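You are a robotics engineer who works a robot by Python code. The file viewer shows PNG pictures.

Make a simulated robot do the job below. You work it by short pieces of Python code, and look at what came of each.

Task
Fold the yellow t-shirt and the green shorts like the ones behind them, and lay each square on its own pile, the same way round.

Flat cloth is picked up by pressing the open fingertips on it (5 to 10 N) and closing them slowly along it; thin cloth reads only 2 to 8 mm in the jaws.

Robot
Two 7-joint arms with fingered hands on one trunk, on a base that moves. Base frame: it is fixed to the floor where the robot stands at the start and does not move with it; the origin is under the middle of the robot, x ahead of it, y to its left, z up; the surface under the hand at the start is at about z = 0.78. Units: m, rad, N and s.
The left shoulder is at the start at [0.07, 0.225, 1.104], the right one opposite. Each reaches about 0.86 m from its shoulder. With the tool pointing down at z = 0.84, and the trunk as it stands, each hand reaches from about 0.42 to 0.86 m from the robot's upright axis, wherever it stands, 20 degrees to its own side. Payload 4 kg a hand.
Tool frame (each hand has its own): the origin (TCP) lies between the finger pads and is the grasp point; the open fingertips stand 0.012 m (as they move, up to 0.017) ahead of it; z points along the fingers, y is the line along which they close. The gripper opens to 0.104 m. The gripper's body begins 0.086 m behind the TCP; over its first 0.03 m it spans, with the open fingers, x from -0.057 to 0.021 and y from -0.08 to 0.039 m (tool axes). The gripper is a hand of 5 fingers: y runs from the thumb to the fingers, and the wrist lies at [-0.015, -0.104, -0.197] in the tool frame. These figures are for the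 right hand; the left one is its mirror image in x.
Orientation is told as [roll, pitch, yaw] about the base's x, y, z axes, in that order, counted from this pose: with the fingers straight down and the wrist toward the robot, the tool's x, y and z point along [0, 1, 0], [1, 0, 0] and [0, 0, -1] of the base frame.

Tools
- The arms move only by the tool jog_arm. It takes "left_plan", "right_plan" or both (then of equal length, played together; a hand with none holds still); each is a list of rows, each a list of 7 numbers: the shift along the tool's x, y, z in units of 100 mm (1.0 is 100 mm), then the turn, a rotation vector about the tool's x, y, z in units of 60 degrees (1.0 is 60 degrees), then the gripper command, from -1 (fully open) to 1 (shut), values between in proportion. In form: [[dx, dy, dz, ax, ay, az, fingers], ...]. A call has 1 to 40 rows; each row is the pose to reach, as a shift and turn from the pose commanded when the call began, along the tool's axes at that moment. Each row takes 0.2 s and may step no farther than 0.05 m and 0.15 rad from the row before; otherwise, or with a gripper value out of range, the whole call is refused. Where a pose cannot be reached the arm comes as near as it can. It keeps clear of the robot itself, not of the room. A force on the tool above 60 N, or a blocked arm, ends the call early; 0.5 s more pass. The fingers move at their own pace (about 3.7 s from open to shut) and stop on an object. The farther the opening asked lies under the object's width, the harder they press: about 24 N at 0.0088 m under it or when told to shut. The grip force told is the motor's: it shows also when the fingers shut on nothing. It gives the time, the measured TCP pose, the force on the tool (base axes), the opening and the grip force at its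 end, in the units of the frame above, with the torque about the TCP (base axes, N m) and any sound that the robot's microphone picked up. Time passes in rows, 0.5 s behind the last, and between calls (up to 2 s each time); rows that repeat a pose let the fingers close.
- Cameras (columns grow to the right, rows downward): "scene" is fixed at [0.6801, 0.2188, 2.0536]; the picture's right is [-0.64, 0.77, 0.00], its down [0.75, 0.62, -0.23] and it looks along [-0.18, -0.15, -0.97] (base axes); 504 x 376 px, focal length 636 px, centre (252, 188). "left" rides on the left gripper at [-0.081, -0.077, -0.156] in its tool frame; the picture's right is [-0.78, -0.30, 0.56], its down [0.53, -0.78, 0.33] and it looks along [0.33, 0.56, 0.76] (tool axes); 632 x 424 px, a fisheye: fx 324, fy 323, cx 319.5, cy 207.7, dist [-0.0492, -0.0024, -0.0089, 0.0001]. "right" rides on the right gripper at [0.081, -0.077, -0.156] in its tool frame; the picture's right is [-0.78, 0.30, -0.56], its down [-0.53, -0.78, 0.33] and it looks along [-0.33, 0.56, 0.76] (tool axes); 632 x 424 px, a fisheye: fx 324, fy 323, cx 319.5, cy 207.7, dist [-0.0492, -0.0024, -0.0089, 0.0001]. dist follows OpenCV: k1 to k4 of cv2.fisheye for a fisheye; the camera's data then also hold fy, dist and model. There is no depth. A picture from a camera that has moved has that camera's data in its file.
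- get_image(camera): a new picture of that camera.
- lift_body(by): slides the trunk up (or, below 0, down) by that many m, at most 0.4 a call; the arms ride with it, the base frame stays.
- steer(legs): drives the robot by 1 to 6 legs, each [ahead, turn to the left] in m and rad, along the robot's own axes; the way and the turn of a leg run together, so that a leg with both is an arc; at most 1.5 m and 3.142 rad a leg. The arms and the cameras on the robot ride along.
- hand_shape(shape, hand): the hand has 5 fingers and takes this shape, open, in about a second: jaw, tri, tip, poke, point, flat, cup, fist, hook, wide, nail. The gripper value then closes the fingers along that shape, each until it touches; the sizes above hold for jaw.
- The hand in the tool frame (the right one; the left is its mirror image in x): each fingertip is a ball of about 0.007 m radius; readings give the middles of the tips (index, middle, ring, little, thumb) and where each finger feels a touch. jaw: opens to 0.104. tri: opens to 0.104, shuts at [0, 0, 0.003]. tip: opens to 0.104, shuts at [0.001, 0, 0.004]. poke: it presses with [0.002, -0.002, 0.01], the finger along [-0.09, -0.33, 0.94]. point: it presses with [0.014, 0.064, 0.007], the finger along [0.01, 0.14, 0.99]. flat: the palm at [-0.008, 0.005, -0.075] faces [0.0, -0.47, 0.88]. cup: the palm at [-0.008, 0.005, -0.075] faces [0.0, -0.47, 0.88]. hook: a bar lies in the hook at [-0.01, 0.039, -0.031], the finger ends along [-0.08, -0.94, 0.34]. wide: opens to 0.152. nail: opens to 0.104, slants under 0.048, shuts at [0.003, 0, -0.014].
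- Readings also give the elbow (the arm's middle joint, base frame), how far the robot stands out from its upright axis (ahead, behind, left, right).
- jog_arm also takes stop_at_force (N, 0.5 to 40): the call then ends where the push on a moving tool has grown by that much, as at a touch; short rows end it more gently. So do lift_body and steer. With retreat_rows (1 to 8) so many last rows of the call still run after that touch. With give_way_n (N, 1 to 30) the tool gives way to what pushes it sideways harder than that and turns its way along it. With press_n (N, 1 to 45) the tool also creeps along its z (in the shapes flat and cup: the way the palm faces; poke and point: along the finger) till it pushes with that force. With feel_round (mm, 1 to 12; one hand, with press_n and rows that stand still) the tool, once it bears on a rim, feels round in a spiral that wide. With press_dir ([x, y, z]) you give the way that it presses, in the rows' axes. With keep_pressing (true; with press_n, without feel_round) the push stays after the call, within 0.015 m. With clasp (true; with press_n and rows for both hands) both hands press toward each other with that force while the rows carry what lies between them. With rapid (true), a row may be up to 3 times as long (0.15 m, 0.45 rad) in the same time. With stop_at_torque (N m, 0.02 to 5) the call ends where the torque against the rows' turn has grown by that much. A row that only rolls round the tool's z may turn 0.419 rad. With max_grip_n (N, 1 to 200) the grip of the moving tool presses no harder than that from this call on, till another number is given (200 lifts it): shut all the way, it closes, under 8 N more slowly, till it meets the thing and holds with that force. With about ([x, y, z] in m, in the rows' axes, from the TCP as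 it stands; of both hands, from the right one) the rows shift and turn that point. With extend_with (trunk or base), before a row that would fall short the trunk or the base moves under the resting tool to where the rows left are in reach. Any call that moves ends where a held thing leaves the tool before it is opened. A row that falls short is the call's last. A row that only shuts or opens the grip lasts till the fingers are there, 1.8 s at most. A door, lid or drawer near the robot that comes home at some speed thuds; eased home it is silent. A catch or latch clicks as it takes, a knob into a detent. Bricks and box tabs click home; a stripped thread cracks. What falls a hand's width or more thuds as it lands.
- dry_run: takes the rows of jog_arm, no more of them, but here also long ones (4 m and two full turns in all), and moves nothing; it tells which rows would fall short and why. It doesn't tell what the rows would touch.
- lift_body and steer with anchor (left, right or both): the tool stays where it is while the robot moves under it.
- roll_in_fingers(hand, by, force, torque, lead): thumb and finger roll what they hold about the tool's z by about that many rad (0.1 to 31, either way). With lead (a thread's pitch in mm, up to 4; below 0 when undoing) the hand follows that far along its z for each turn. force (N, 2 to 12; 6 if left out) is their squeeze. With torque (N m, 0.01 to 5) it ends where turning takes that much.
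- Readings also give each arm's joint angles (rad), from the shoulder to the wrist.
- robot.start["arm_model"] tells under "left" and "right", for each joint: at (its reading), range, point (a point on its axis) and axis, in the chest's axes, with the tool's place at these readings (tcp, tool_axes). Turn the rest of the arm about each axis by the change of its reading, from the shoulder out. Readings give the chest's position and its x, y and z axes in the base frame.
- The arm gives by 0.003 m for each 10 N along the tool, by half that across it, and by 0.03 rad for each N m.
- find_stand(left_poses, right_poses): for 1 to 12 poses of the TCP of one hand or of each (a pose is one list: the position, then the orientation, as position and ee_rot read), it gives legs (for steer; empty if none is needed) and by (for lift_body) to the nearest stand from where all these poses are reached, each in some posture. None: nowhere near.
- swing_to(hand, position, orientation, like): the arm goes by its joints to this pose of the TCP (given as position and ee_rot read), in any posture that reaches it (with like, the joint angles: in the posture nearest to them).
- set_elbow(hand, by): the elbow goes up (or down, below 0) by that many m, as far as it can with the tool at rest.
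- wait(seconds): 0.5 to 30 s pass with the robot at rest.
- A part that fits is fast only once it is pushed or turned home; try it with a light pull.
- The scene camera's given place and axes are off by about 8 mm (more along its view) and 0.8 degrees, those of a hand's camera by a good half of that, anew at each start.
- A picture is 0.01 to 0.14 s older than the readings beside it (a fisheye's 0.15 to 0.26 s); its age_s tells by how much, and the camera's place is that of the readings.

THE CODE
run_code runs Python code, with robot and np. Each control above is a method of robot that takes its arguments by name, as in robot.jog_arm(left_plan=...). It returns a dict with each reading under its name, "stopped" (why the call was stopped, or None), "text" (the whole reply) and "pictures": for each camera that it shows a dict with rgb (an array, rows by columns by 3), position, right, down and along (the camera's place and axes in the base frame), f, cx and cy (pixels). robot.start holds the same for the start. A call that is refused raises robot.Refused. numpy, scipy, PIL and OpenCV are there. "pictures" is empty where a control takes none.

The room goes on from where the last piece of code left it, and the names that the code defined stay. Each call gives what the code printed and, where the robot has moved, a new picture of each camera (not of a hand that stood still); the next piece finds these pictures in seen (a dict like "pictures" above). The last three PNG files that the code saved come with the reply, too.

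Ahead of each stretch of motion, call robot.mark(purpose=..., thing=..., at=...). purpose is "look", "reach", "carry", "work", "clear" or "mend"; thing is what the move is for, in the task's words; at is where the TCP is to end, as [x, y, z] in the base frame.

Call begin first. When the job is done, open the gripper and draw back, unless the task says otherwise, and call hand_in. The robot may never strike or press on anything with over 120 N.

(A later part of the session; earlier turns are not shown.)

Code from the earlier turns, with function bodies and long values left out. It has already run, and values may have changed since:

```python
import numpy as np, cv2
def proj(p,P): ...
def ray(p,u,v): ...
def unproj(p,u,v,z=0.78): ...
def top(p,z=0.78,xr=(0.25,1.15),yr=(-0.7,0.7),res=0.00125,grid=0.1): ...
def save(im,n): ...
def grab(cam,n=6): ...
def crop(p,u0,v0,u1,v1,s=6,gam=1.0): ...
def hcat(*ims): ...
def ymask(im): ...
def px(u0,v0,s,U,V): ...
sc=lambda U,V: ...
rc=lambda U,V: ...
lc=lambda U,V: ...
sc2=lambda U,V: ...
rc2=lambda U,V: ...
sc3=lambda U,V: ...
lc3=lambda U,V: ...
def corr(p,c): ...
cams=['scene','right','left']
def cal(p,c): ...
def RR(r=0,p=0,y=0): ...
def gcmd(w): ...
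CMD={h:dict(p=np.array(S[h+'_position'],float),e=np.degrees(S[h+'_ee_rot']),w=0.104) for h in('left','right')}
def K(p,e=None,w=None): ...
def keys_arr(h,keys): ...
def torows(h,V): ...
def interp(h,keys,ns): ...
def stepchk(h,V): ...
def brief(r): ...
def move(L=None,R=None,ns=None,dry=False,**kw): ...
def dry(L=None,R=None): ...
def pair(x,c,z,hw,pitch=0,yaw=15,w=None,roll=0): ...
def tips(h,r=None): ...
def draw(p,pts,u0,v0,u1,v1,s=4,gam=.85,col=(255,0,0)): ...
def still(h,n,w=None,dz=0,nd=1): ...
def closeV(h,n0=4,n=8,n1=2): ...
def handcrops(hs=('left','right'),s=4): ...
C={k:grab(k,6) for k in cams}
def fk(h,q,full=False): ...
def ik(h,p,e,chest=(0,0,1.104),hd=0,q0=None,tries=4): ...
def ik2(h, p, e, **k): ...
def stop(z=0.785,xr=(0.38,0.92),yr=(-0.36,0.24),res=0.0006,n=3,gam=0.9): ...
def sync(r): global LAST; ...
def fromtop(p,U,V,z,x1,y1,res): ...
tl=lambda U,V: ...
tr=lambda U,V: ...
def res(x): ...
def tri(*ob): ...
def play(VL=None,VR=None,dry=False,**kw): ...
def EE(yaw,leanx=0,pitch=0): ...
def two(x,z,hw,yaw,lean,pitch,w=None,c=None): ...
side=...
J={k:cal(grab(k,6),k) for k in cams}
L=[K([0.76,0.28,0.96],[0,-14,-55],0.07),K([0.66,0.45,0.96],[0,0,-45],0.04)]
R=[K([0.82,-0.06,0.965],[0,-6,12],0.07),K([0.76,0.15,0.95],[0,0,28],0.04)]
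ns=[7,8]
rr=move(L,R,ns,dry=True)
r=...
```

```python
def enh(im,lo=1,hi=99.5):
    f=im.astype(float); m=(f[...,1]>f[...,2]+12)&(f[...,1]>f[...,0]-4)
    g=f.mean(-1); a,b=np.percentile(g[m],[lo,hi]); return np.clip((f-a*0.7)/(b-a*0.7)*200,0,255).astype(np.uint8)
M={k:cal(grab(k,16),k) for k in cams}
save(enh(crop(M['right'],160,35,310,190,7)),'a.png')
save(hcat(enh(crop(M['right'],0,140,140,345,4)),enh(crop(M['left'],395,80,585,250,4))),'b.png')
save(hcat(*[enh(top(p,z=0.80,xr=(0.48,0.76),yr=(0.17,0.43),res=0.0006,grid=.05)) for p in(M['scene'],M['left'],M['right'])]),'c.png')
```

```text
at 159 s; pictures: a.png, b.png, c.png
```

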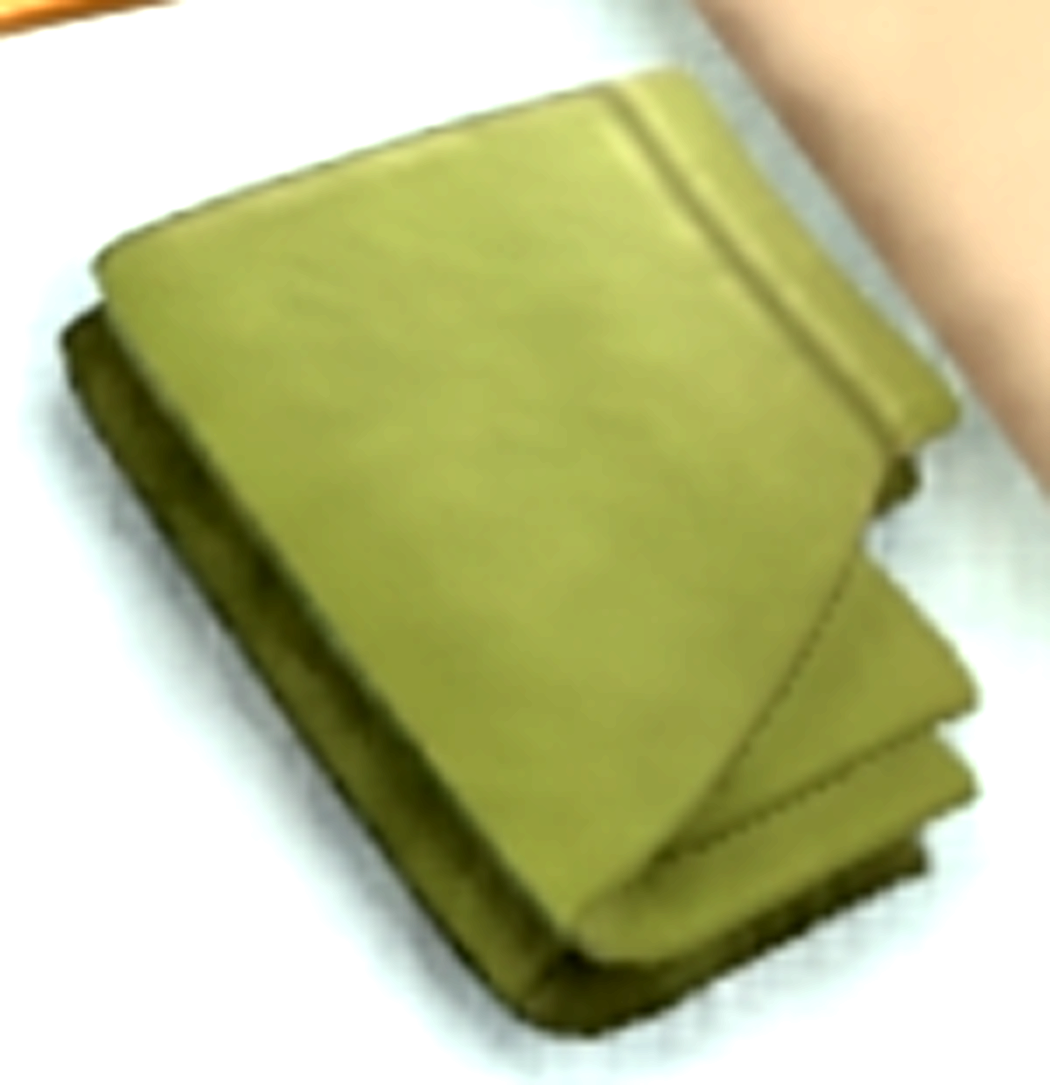

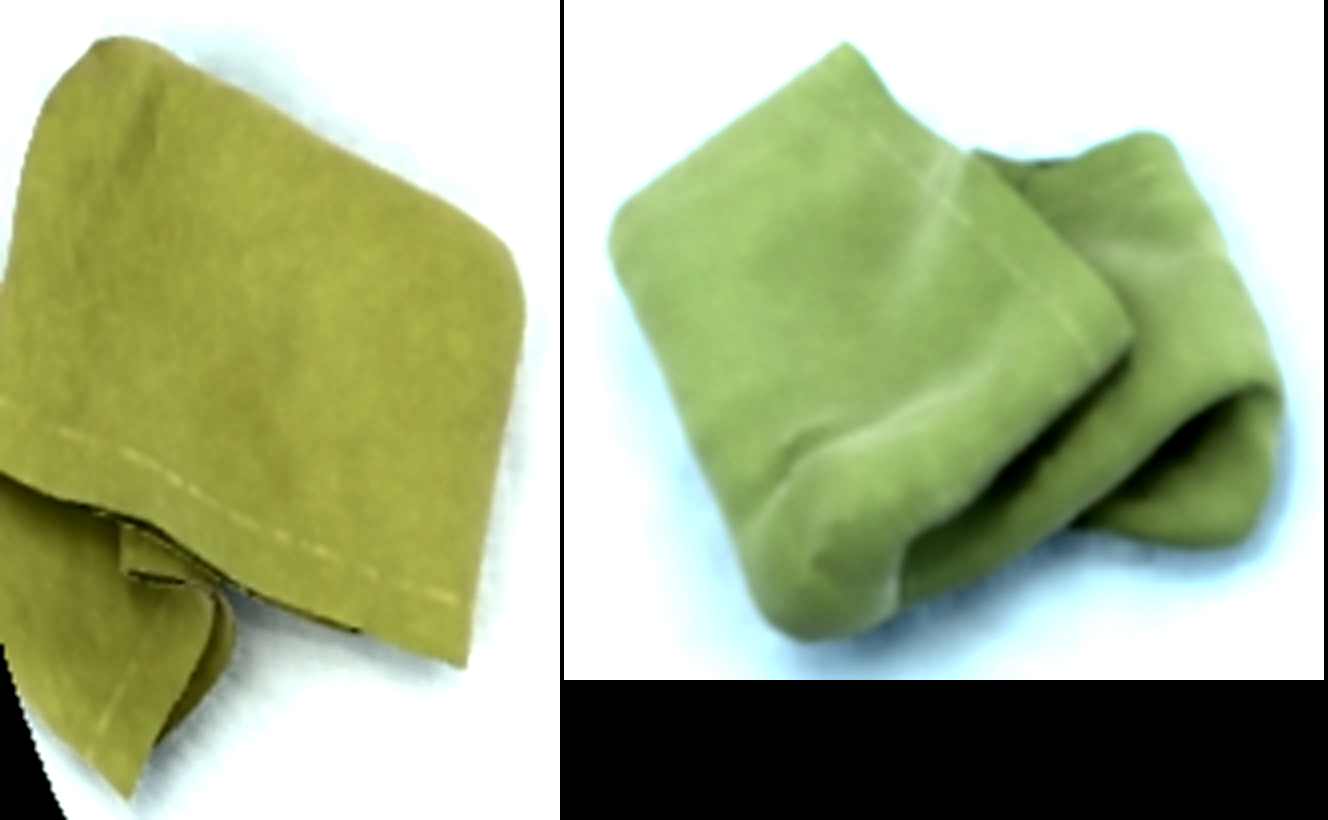

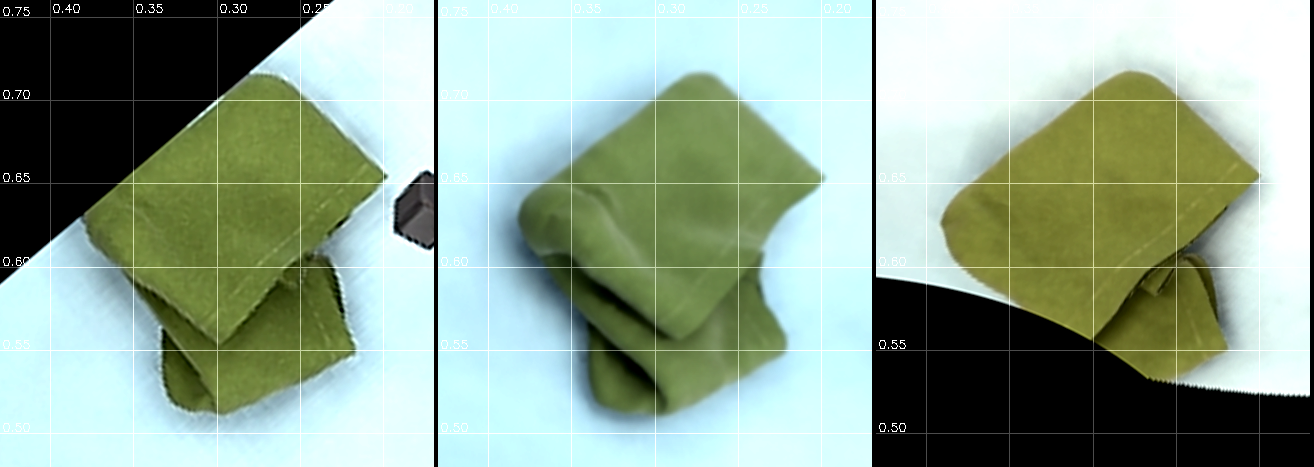

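```python
L=[K([0.66,0.30,0.92],[0,0,-108],0.033),K([0.661,0.235,0.865],[0,0,-135]),K([0.661,0.232,0.822],[0,0,-135])]
R=[K([0.62,0.04,0.94],[0,0,35],0.034),K([0.53,0.03,0.905],[0,0,40]),K([0.525,0.03,0.90],[0,0,40])]
ns=[10,6,3]
rr=move(L,R,ns,dry=True)
if 'every row is in reach' in rr['text']:
    robot.mark(purpose='reach',thing='green shorts',at=[0.661,0.232,0.793])
    r=move(L,R,ns)
    def landing(h,z=0.79,idx=[0,1,2,4]):
        T=tips(h)[idx]; Gd=T.copy(); Gd[:,2]=z
        return draw(cal(grab(h,3),h),[(T,(255,0,0)),(Gd,(0,0,255))],200,150,440,400,s=3,gam=.7)
    save(hcat(landing('left'),crop(grab('right',4),130,0,400,180,3,.7)),'a.png')
```

```text
{'left': (np.float64(0.021), 0.147), 'right': (np.float64(0.024), 0.019)}
every row is in reach
left fingertips at the last pose, as now bent (base frame): [[0.639, 0.218, 0.819], [0.65, 0.205, 0.818], [0.661, 0.193, 0.822], [0.671, 0.18, 0.834], [0.681, 0.252, 0.82]]
right fingertips at the last pose, as now bent (base frame): [[0.542, 0.051, 0.896], [0.553, 0.038, 0.896], [0.564, 0.026, 0.9], [0.576, 0.016, 0.912], [0.503, 0.011, 0.897]]
t 163.0 stopped None
  left [0.6614 0.2319 0.8225] [ 0.000e+00 -1.000e-01 -1.346e+02] F [1.2, 0.2, 1.8] w 0.032 gf 0.0 elb [0.466, 0.431, 1.027]
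  right [0.5248 0.029  0.9   ] [ 0.  -0.1 39.8] F [0.7, 2.2, -0.3] w 0.0355 gf 0.0 elb [0.52, -0.349, 1.046]
   left joints allow a turn about the tool's z of: [1.396, -4.363] | right joints allow a turn about the tool's z of: [1.745, -4.014] | chest z 1.1047 base [0.1488, -0.0021, 0.0]
at 163 s; pictures: scene, right, left, a.png
```

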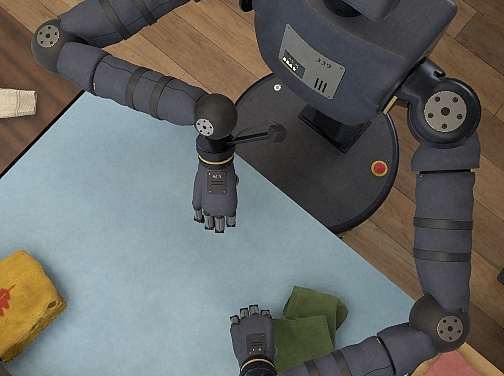

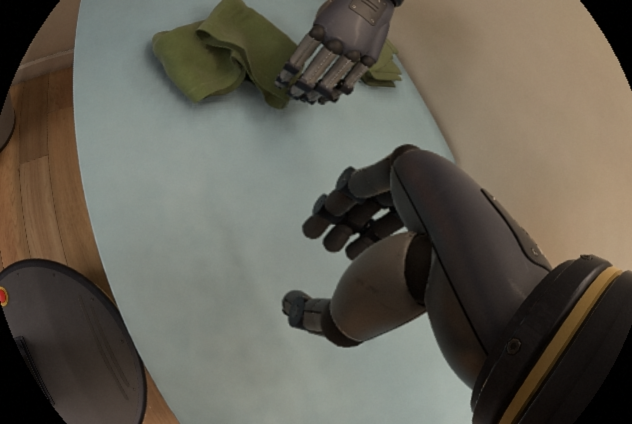

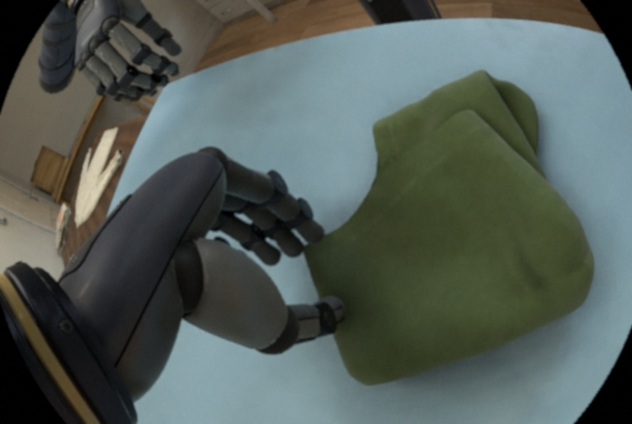

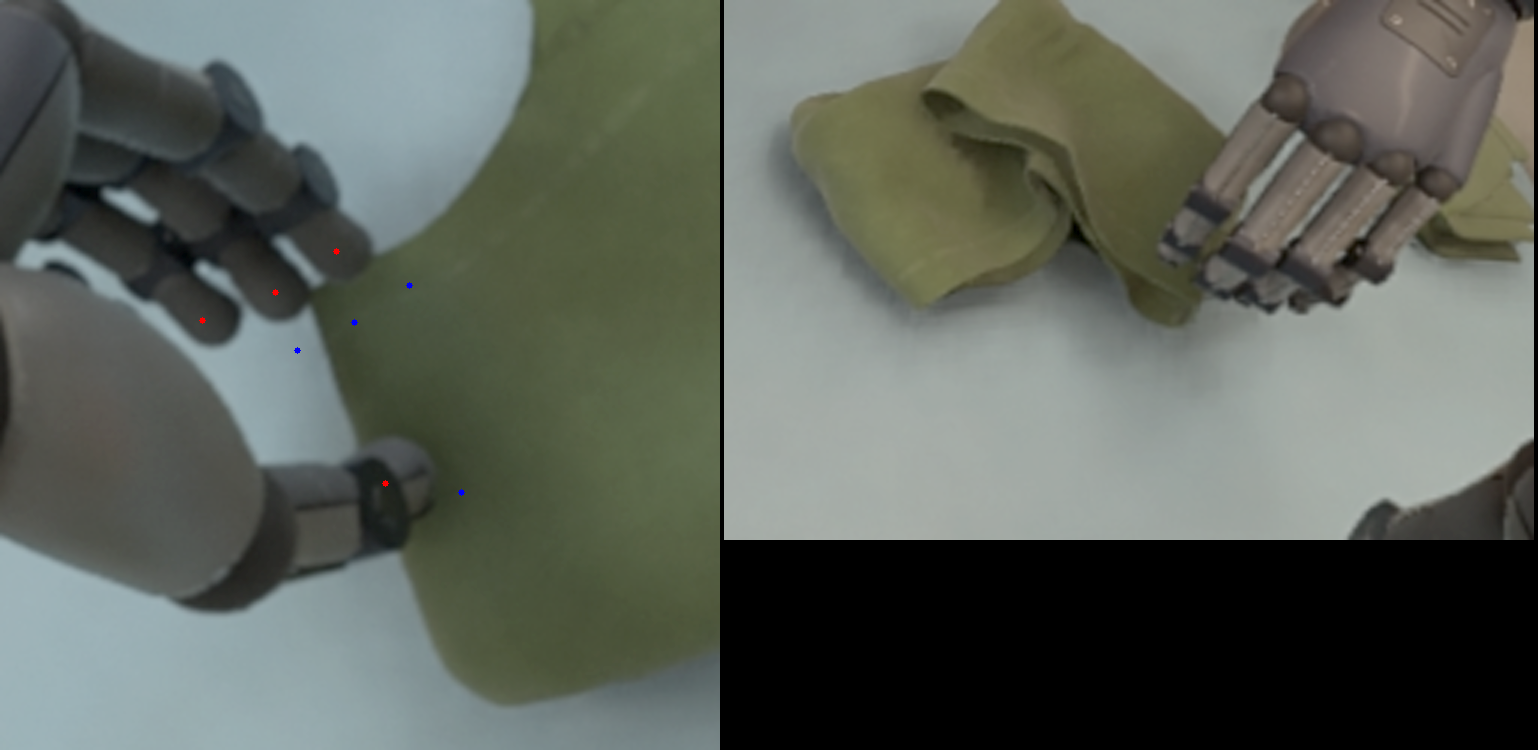

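```python
r=move([K([0.661,0.236,0.799],[0,0,-135])],None,[3])
r=play(closeV('left',5,6,2),None,press_n=8,max_grip_n=14)
save(handcrops(('left',)),'a.png')
if r['left_grip_width']>0.003:
    robot.mark(purpose='work',thing='green shorts',at=[0.69,0.37,0.92])
    r=move([K([0.666,0.248,0.85],[0,0,-130]),K([0.68,0.31,0.905],[0,0,-105]),K([0.69,0.37,0.92],[0,0,-80])],None,[4,5,5])
    N={k:cal(grab(k,6),k) for k in cams}
    save(hcat(stop(z=0.795,xr=(0.46,0.80),yr=(0.12,0.48),res=0.0006,gam=.7),crop(N['right'],130,0,400,180,3,.7)),'b.png')
```

```text
t 163.9 stopped None
  left [0.6613 0.2361 0.7991] [ 0.000e+00 -1.000e-01 -1.346e+02] F [1.4, -0.4, 2.7] w 0.032 gf 0.0 elb [0.464, 0.429, 1.017]
  right [0.5248 0.0291 0.9001] [ 0.  -0.1 39.8] F [0.6, 2.3, -0.3] w 0.0355 gf 0.1 elb [0.52, -0.349, 1.046]
   left joints allow a turn about the tool's z of: [1.396, -4.363] | chest z 1.1047 base [0.1488, -0.0021, 0.0]
t 168.0 stopped None
  left [0.6606 0.2354 0.7924] [ 1.000e-01 -2.000e-01 -1.345e+02] F [1.4, -1.3, 8.0] w 0.0099 gf 14.2 elb [0.463, 0.428, 1.014]
  right [0.5243 0.0288 0.9003] [ 0.  -0.1 39.8] F [0.7, 1.9, -0.5] w 0.0355 gf 0.0 elb [0.52, -0.349, 1.046]
   left joints allow a turn about the tool's z of: [1.396, -4.363] | chest z 1.1048 base [0.1488, -0.0021, 0.0]
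t 171.3 stopped None
  left [0.6904 0.3707 0.9189] [  0.   -0.1 -79.8] F [1.5, -1.8, -1.2] w 0.009 gf 14.1 elb [0.381, 0.511, 1.068]
  right [0.5249 0.0292 0.9001] [ 0.  -0.1 39.8] F [0.2, 2.1, 0.0] w 0.0355 gf 0.1 elb [0.52, -0.349, 1.046]
   left joints allow a turn about the tool's z of: [1.745, -4.014] | chest z 1.1048 base [0.1488, -0.0021, 0.0]
at 173 s; pictures: scene, left, a.png, b.png
```

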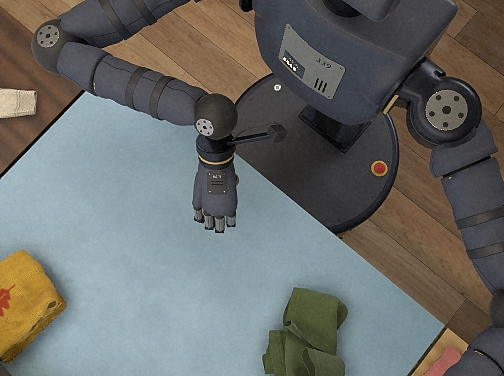

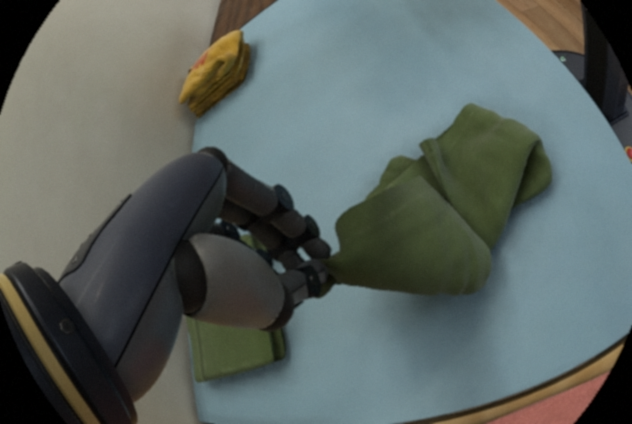

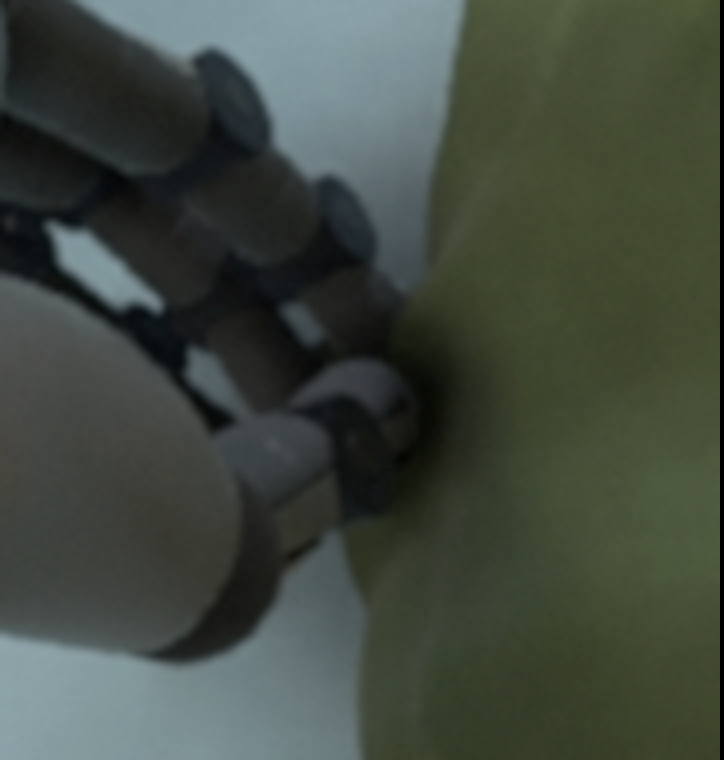

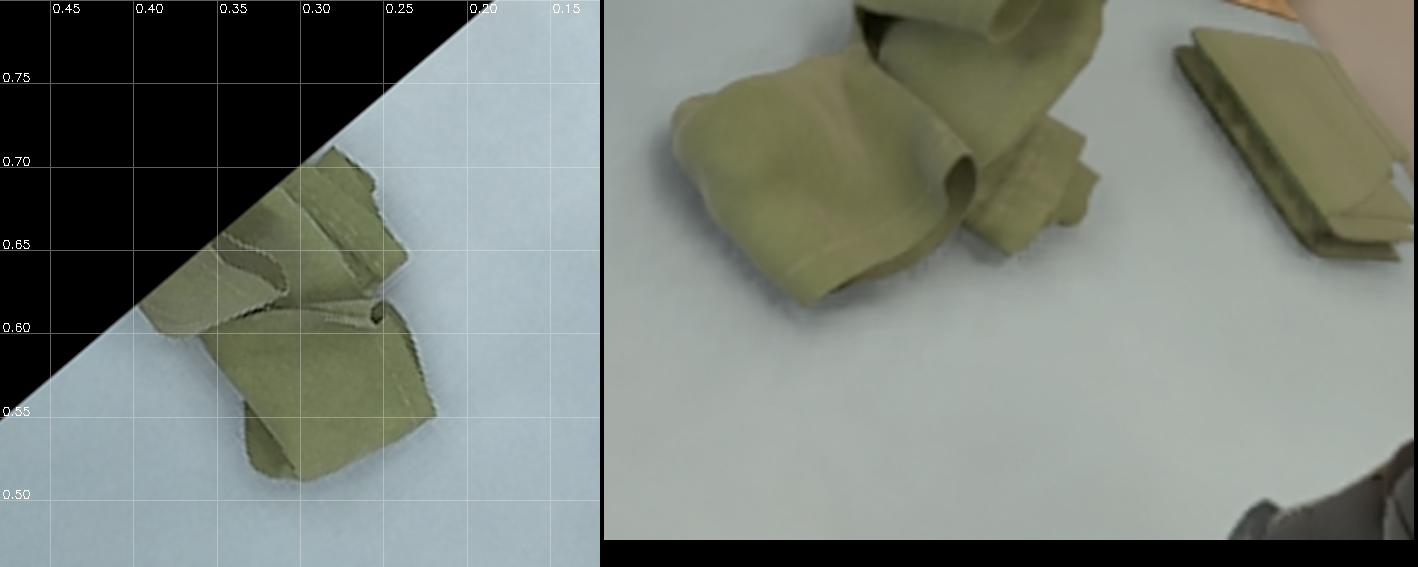

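```python
R=[K([0.555,0.20,0.885],[0,0,29],0.031),K([0.564,0.242,0.85],[0,0,25]),K([0.565,0.244,0.818],[0,0,25])]
ns=[7,3,3]
rr=move(None,R,ns,dry=True)
if 'every row is in reach' in rr['text']:
    robot.mark(purpose='reach',thing='green shorts',at=[0.565,0.244,0.793])
    r=move(None,R,ns)
    save(landing('right'),'a.png')
```

```text
{'right': (np.float64(0.033), 0.036)}
every row is in reach
right fingertips at the last pose, as now bent (base frame): [[0.584, 0.26, 0.814], [0.591, 0.244, 0.814], [0.599, 0.23, 0.818], [0.608, 0.217, 0.83], [0.542, 0.234, 0.815]]
t 176.5 stopped None
  left [0.6903 0.3705 0.9186] [  0.1   0.  -79.9] F [1.5, -1.2, -1.3] w 0.0048 gf 13.7 elb [0.3811, 0.51, 1.068]
  right [0.5653 0.2443 0.8177] [-0.2 -0.1 25.3] F [-0.9, 1.6, 1.6] w 0.0323 gf 0.1 elb [0.521, -0.1209, 1.022]
   right joints allow a turn about the tool's z of: [0.175, -1.92] | chest z 1.1047 base [0.1488, -0.0021, 0.0]
at 176 s; pictures: scene, right, a.png
```

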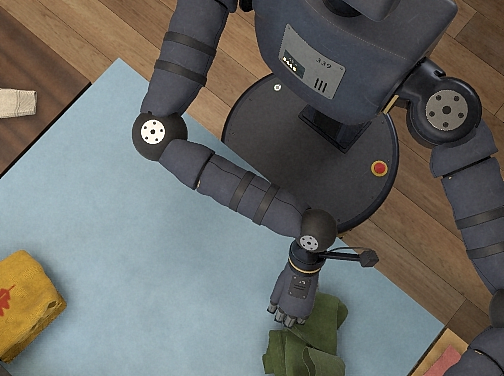

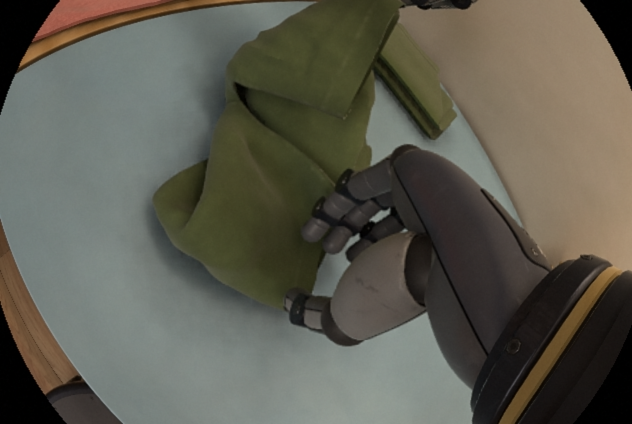

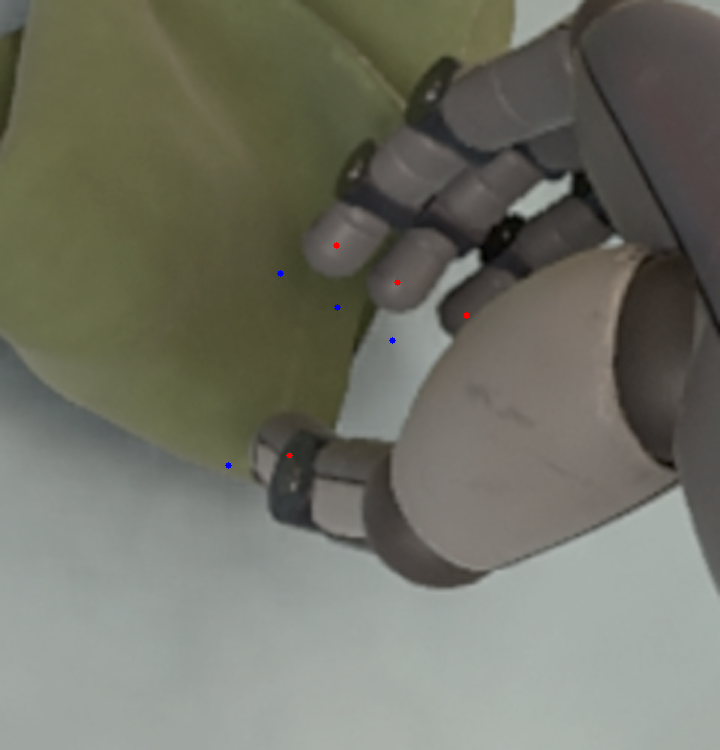

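```python
V=closeV('right',7,6,2); V[:,2]-=0.02*np.minimum(np.arange(1,len(V)+1)/3,1); V[:,0]+=0.002*np.minimum(np.arange(1,len(V)+1)/3,1)
r=play(None,V,press_n=8,max_grip_n=14)
save(handcrops(('right',)),'a.png')
if r['right_grip_width']>0.003:
    robot.mark(purpose='work',thing='green shorts',at=[0.58,-0.06,1.09])
    L=[K([0.68,0.385,0.94],[0,0,-70]),K([0.64,0.37,1.03],[0,-3,-42]),K([0.59,0.25,1.095],[0,-8,-15])]
    R=[K([0.562,0.225,0.87],[0,0,33]),K([0.565,0.11,1.02],[0,-3,56]),K([0.585,-0.06,1.095],[0,-8,75])]
    ns=[4,6,7]
    rr=move(L,R,ns,dry=True)
    if 'every row is in reach' in rr['text']: r=move(L,R,ns)
```

```text
t 180.6 stopped None
  left [0.6898 0.3702 0.9191] [  0.1   0.  -79.9] F [1.5, -1.1, -1.2] w 0.0048 gf 14.0 elb [0.381, 0.511, 1.068]
  right [0.5681 0.2448 0.794 ] [-0.1 -0.5 25.3] F [1.5, 2.6, 7.8] w 0.0112 gf 13.7 elb [0.517, -0.121, 1.008]
   right joints allow a turn about the tool's z of: [0.175, -1.92] | chest z 1.1047 base [0.1488, -0.0021, 0.0]
{'left': (np.float64(0.028), 0.091), 'right': (np.float64(0.035), 0.076)}
every row is in reach
left fingertips at the last pose, as now bent (base frame): [[0.599, 0.241, 1.092], [0.6, 0.258, 1.094], [0.602, 0.275, 1.096], [0.606, 0.29, 1.108], [0.589, 0.251, 1.095]]
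right fingertips at the last pose, as now bent (base frame): [[0.582, -0.047, 1.092], [0.598, -0.051, 1.092], [0.613, -0.059, 1.094], [0.628, -0.063, 1.106], [0.583, -0.065, 1.092]]
t 184.5 stopped None
  left [0.5901 0.2489 1.0952] [  0.1  -8.  -15. ] F [1.4, -0.6, -1.2] w 0.0045 gf 13.2 elb [0.335, 0.534, 1.125]
  right [ 0.5847 -0.0605  1.0927] [ 0.1 -8.  75. ] F [-0.7, 2.9, 0.8] w 0.0106 gf 14.3 elb [0.471, -0.439, 1.111]
   left joints allow a turn about the tool's z of: [3.491, -2.618] | right joints allow a turn about the tool's z of: [3.491, -2.793] | chest z 1.1046 base [0.1488, -0.0021, 0.0]
at 185 s; pictures: scene, right, left, a.png
```

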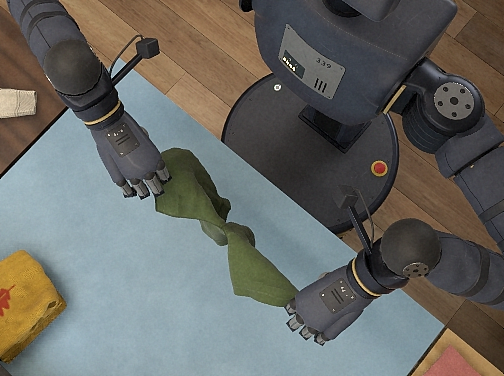

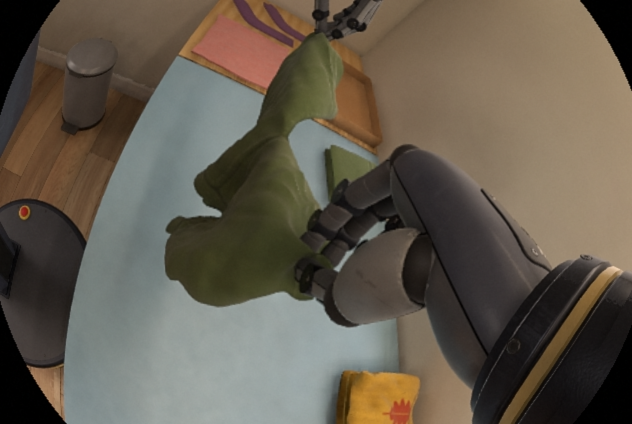

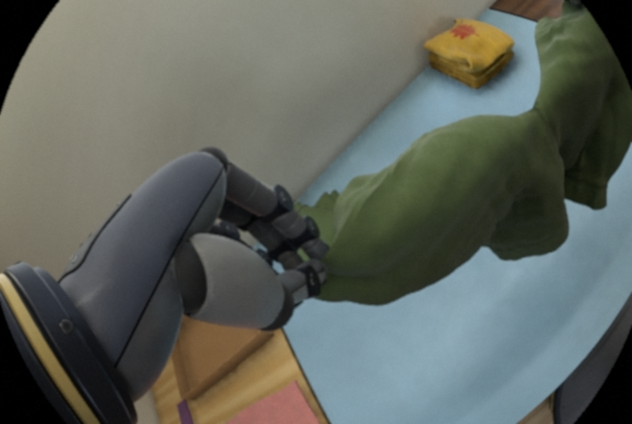

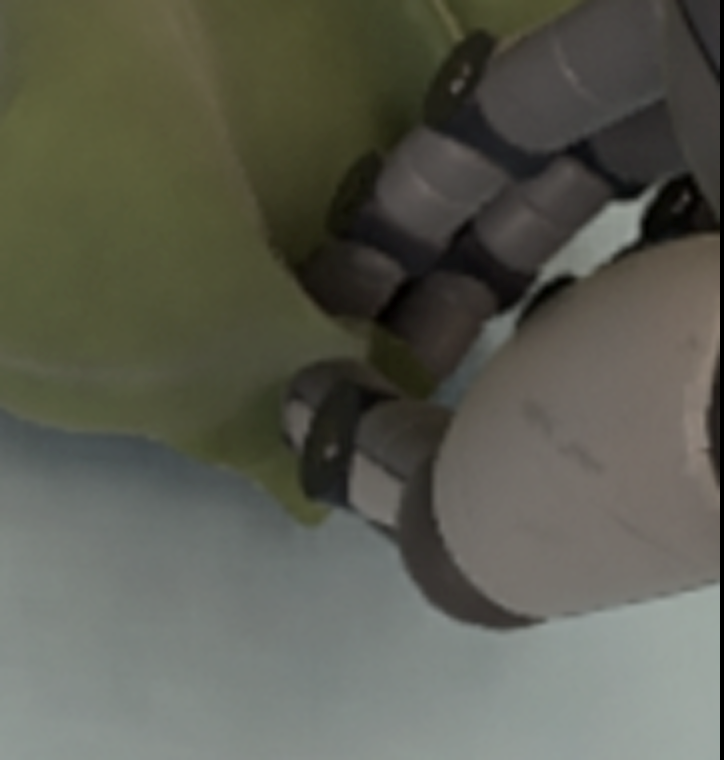

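```python
N={k:cal(grab(k,6),k) for k in cams}
save(crop(N['scene'],140,135,310,320,5,.65),'a.png')
save(crop(N['right'],150,20,360,320,3,.65),'b.png')
save(crop(N['left'],290,0,632,320,3,.65),'c.png')
```

```text
at 187 s; pictures: a.png, b.png, c.png
```

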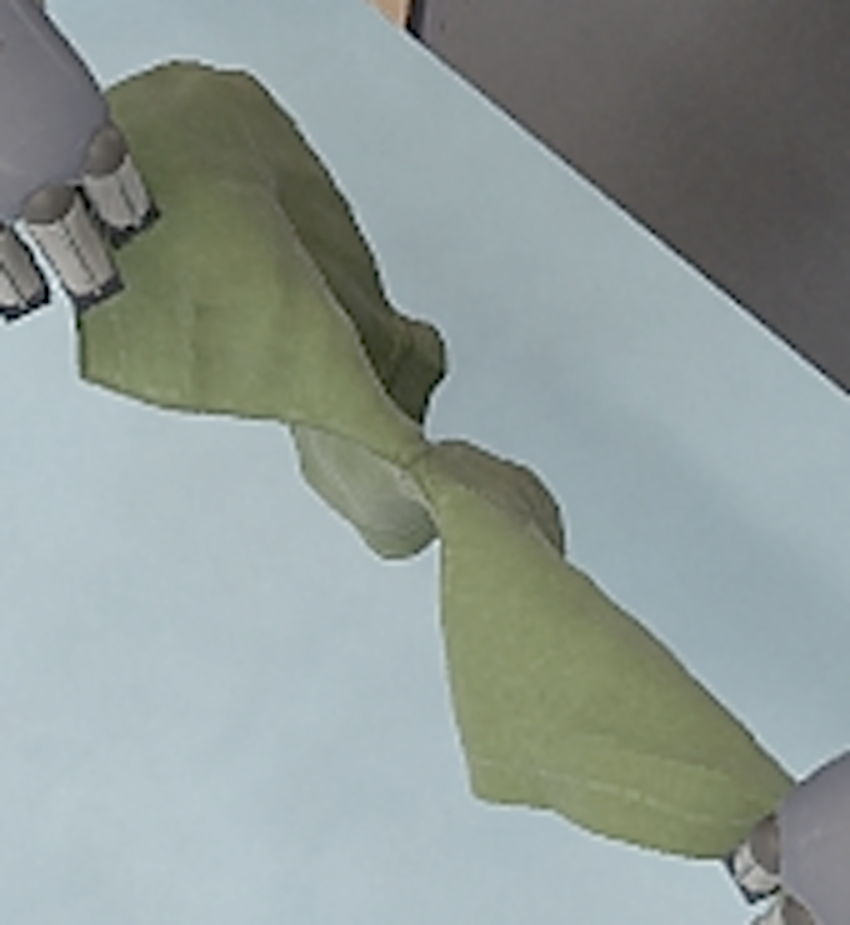

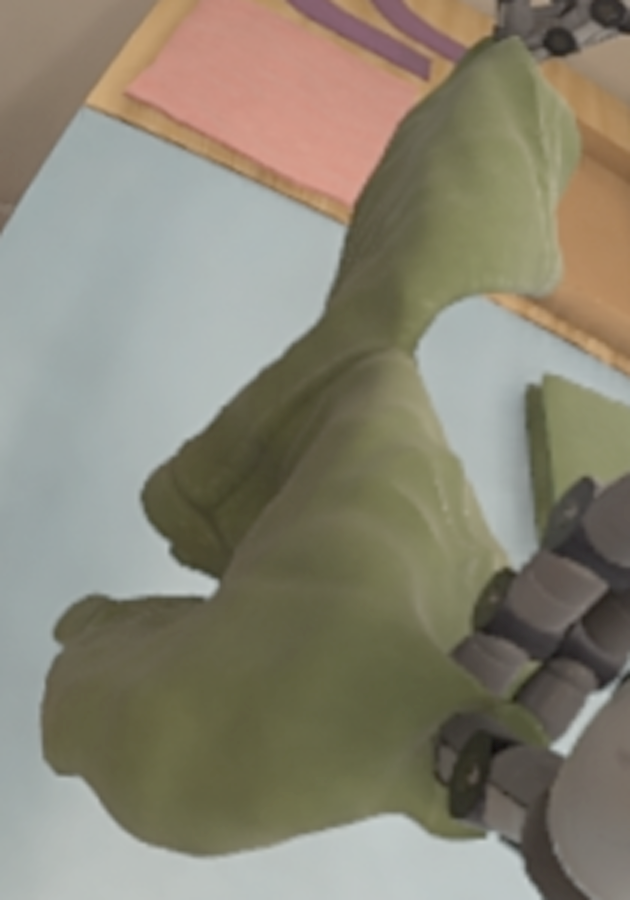

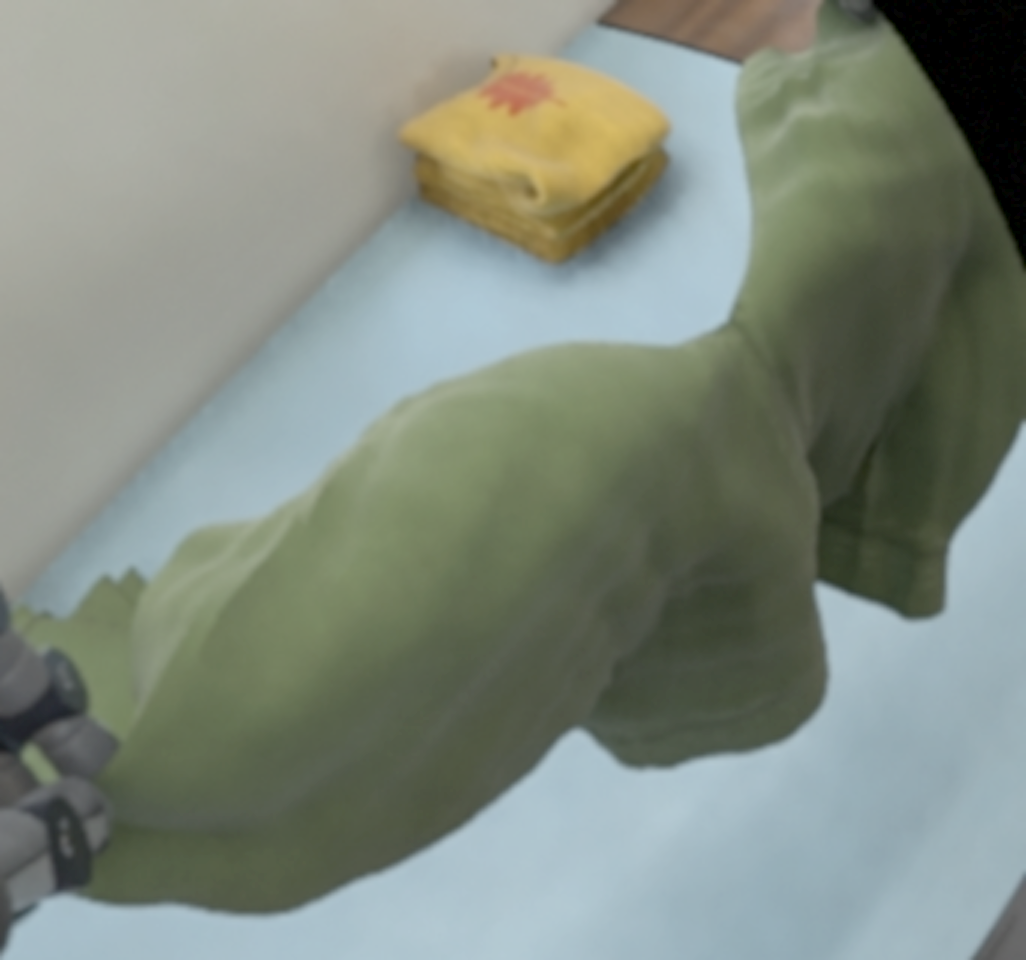

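```python
cs=0.085
def sp(x,z,hw,pl=0,yl=-10,yr=76): return K([x-0.012,cs+hw,z],[0,pl,yl]),K([x,cs-hw,z],EE(yr,0,pl))
ks=[sp(0.49,1.06,0.15,-8,-18),sp(0.485,1.02,0.15,-8,-18),sp(0.565,0.965,0.152,-6,-14),sp(0.655,0.89,0.155,-3,-8),sp(0.725,0.83,0.157,0,-3),sp(0.765,0.807,0.158,0,0,78)]
L=[k[0] for k in ks]; R=[k[1] for k in ks]; ns=[5,2,4,4,4,4]
rr=move(L,R,ns,dry=True)
if 'every row is in reach' in rr['text']:
    robot.mark(purpose='work',thing='green shorts',at=[0.765,cs-0.158,0.807])
    r=move(L,R,ns)
    save(stop(z=0.79,xr=(0.42,0.90),yr=(-0.16,0.34),res=0.0006,gam=.65),'a.png')
```

```text
{'left': (np.float64(0.033), 0.031), 'right': (np.float64(0.031), 0.051)}
left hand would fall short: row 4, 5, 6, 7, 8, 9, 10, 11, 12 (row 4: joint 4 at its end (1 is at the shoulder); short by 0.017 m and 0.0 rad; another posture of the arm reaches the last pose; with extend_with the robot looks for a place from which the rows are in reach)
left fingertips at the last pose, as now bent (base frame): [[0.763, 0.239, 0.803], [0.759, 0.255, 0.805], [0.758, 0.272, 0.807], [0.76, 0.287, 0.819], [0.752, 0.245, 0.807]]
right fingertips at the last pose, as now bent (base frame): [[0.762, -0.06, 0.804], [0.778, -0.064, 0.804], [0.793, -0.071, 0.807], [0.807, -0.072, 0.819], [0.762, -0.077, 0.807]]
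at 187 s; pictures: scene
```

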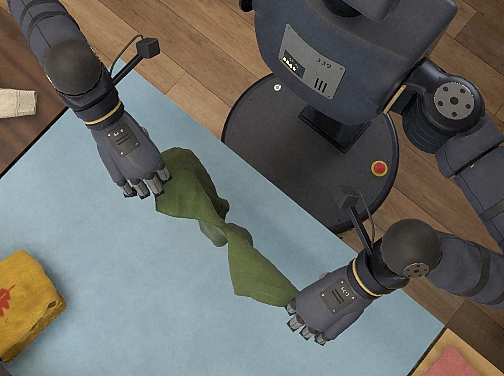

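```python
ks=[sp(0.51,1.06,0.15,14,-30),sp(0.505,1.02,0.15,16,-30),sp(0.578,0.965,0.152,10,-22),sp(0.66,0.89,0.155,3,-10),sp(0.728,0.83,0.157,0,-3),sp(0.768,0.807,0.158,0,0,78)]
L=[k[0] for k in ks]; R=[k[1] for k in ks]; ns=[5,2,4,4,4,4]
rr=move(L,R,ns,dry=True)
if 'every row is in reach' in rr['text']:
    robot.mark(purpose='work',thing='green shorts',at=[0.768,cs-0.158,0.807])
    r=move(L,R,ns)
    save(stop(z=0.79,xr=(0.42,0.90),yr=(-0.16,0.34),res=0.0006,gam=.65),'a.png')
```

```text
{'left': (np.float64(0.029), 0.132), 'right': (np.float64(0.029), 0.087)}
every row is in reach
left fingertips at the last pose, as now bent (base frame): [[0.766, 0.239, 0.803], [0.762, 0.255, 0.805], [0.761, 0.272, 0.807], [0.763, 0.287, 0.819], [0.755, 0.245, 0.807]]
right fingertips at the last pose, as now bent (base frame): [[0.765, -0.06, 0.804], [0.781, -0.063, 0.804], [0.796, -0.071, 0.807], [0.81, -0.072, 0.819], [0.765, -0.077, 0.807]]
t 191.8 stopped None
  left [0.7555 0.2444 0.8063] [0.3 0.  0.3] F [0.2, -2.0, 0.7] w 0.0042 gf 14.4 elb [0.425, 0.47, 1.025]
  right [ 0.7671 -0.0727  0.807 ] [ 0.   0.1 78.1] F [-1.8, 1.6, 0.6] w 0.0083 gf 13.9 elb [0.504, -0.354, 0.999]
   left joints allow a turn about the tool's z of: [2.443, -2.793] | right joints allow a turn about the tool's z of: [3.316, -0.873] | chest z 1.1046 base [0.1488, -0.0021, 0.0]
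at 192 s; pictures: scene, right, left, a.png
```

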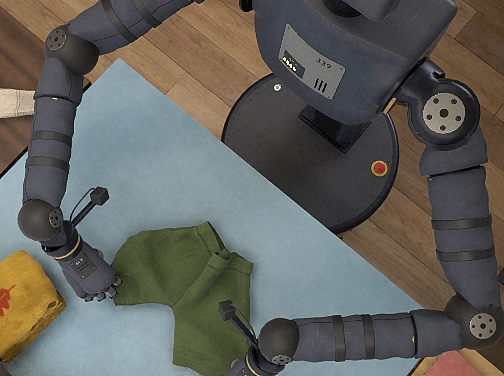

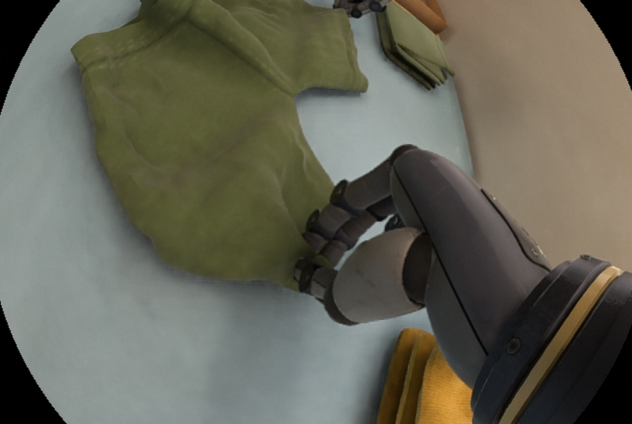

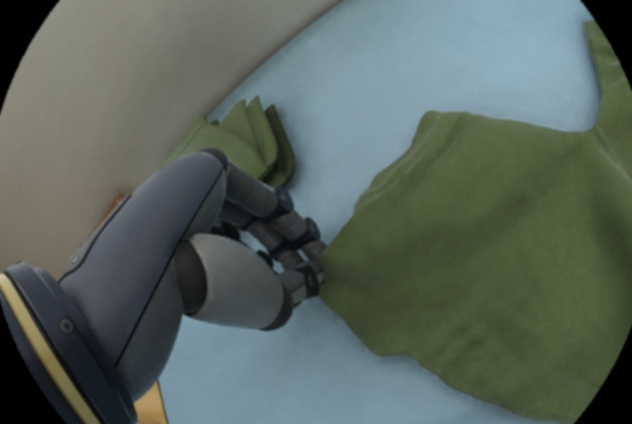

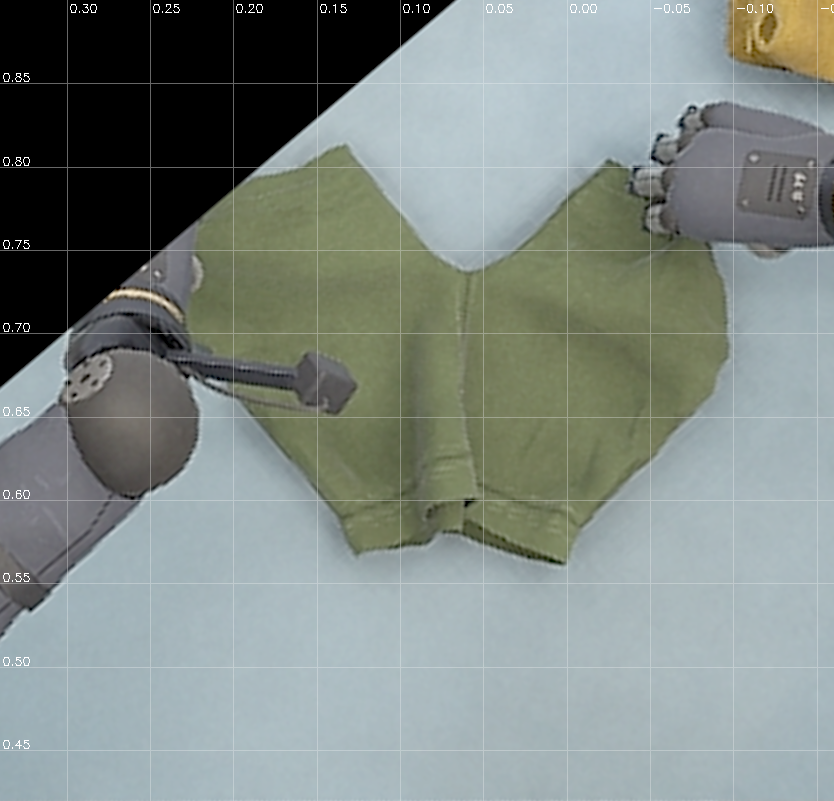

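```python
robot.mark(purpose='clear',thing='green shorts',at=[0.77,-0.095,0.85])
L=[K([0.762,0.247,0.806],[0,0,0],0.026),K([0.778,0.252,0.812],[0,-6,0],0.028),K([0.765,0.25,0.865],[0,-4,-6],0.028),K([0.66,0.20,0.885],EE(-20,-6),0.012),K([0.587,0.135,0.862],EE(-26,-9),0.0)]
R=[K([0.768,-0.08,0.805],[0,0,78],0.026),K([0.77,-0.10,0.81],[0,0,78],0.028),K([0.76,-0.10,0.865],[0,0,72],0.028),K([0.66,-0.06,0.885],EE(46,6),0.012),K([0.58,-0.01,0.862],EE(27,9),0.0)]
ns=[5,2,3,5,5]
rr=move(L,R,ns,dry=True)
if 'every row is in reach' in rr['text']:
    r=move(L,R,ns)
    O={k:cal(grab(k,6),k) for k in cams}
    def gt(p,z=0.787,xr=(0.46,0.88),yr=(-0.16,0.30),res=0.0007): return (255*(top(p,z=z,xr=xr,yr=yr,res=res,grid=.05)/255.)**.65).astype(np.uint8)
    save(hcat(gt(O['left']),gt(O['right'])),'a.png'); save(gt(O['scene'],res=0.0006),'b.png')
```

```text
{'left': (np.float64(0.028), 0.063), 'right': (np.float64(0.027), 0.108)}
every row is in reach
left fingertips at the last pose, as now bent (base frame): [[0.594, 0.125, 0.861], [0.598, 0.141, 0.859], [0.603, 0.157, 0.859], [0.612, 0.172, 0.868], [0.588, 0.136, 0.862]]
right fingertips at the last pose, as now bent (base frame): [[0.588, 0.001, 0.86], [0.595, -0.015, 0.859], [0.599, -0.032, 0.859], [0.607, -0.045, 0.869], [0.576, -0.011, 0.861]]
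t 196.7 stopped None
  left [0.5879 0.1337 0.8622] [ -8.   -3.9 -25.5] F [1.3, 0.3, 0.4] w 0.0 gf 3.0 elb [0.378, 0.508, 1.041]
  right [ 0.5806 -0.0106  0.8625] [ 8.1 -4.3 26.7] F [0.7, 2.1, 1.6] w 0.0 gf 13.5 elb [0.468, -0.405, 0.982]
   left joints allow a turn about the tool's z of: [3.84, -1.92] | right joints allow a turn about the tool's z of: [1.745, -4.014] | chest z 1.104 base [0.1488, -0.0021, 0.0]
at 197 s; pictures: scene, right, left, a.png, b.png
```

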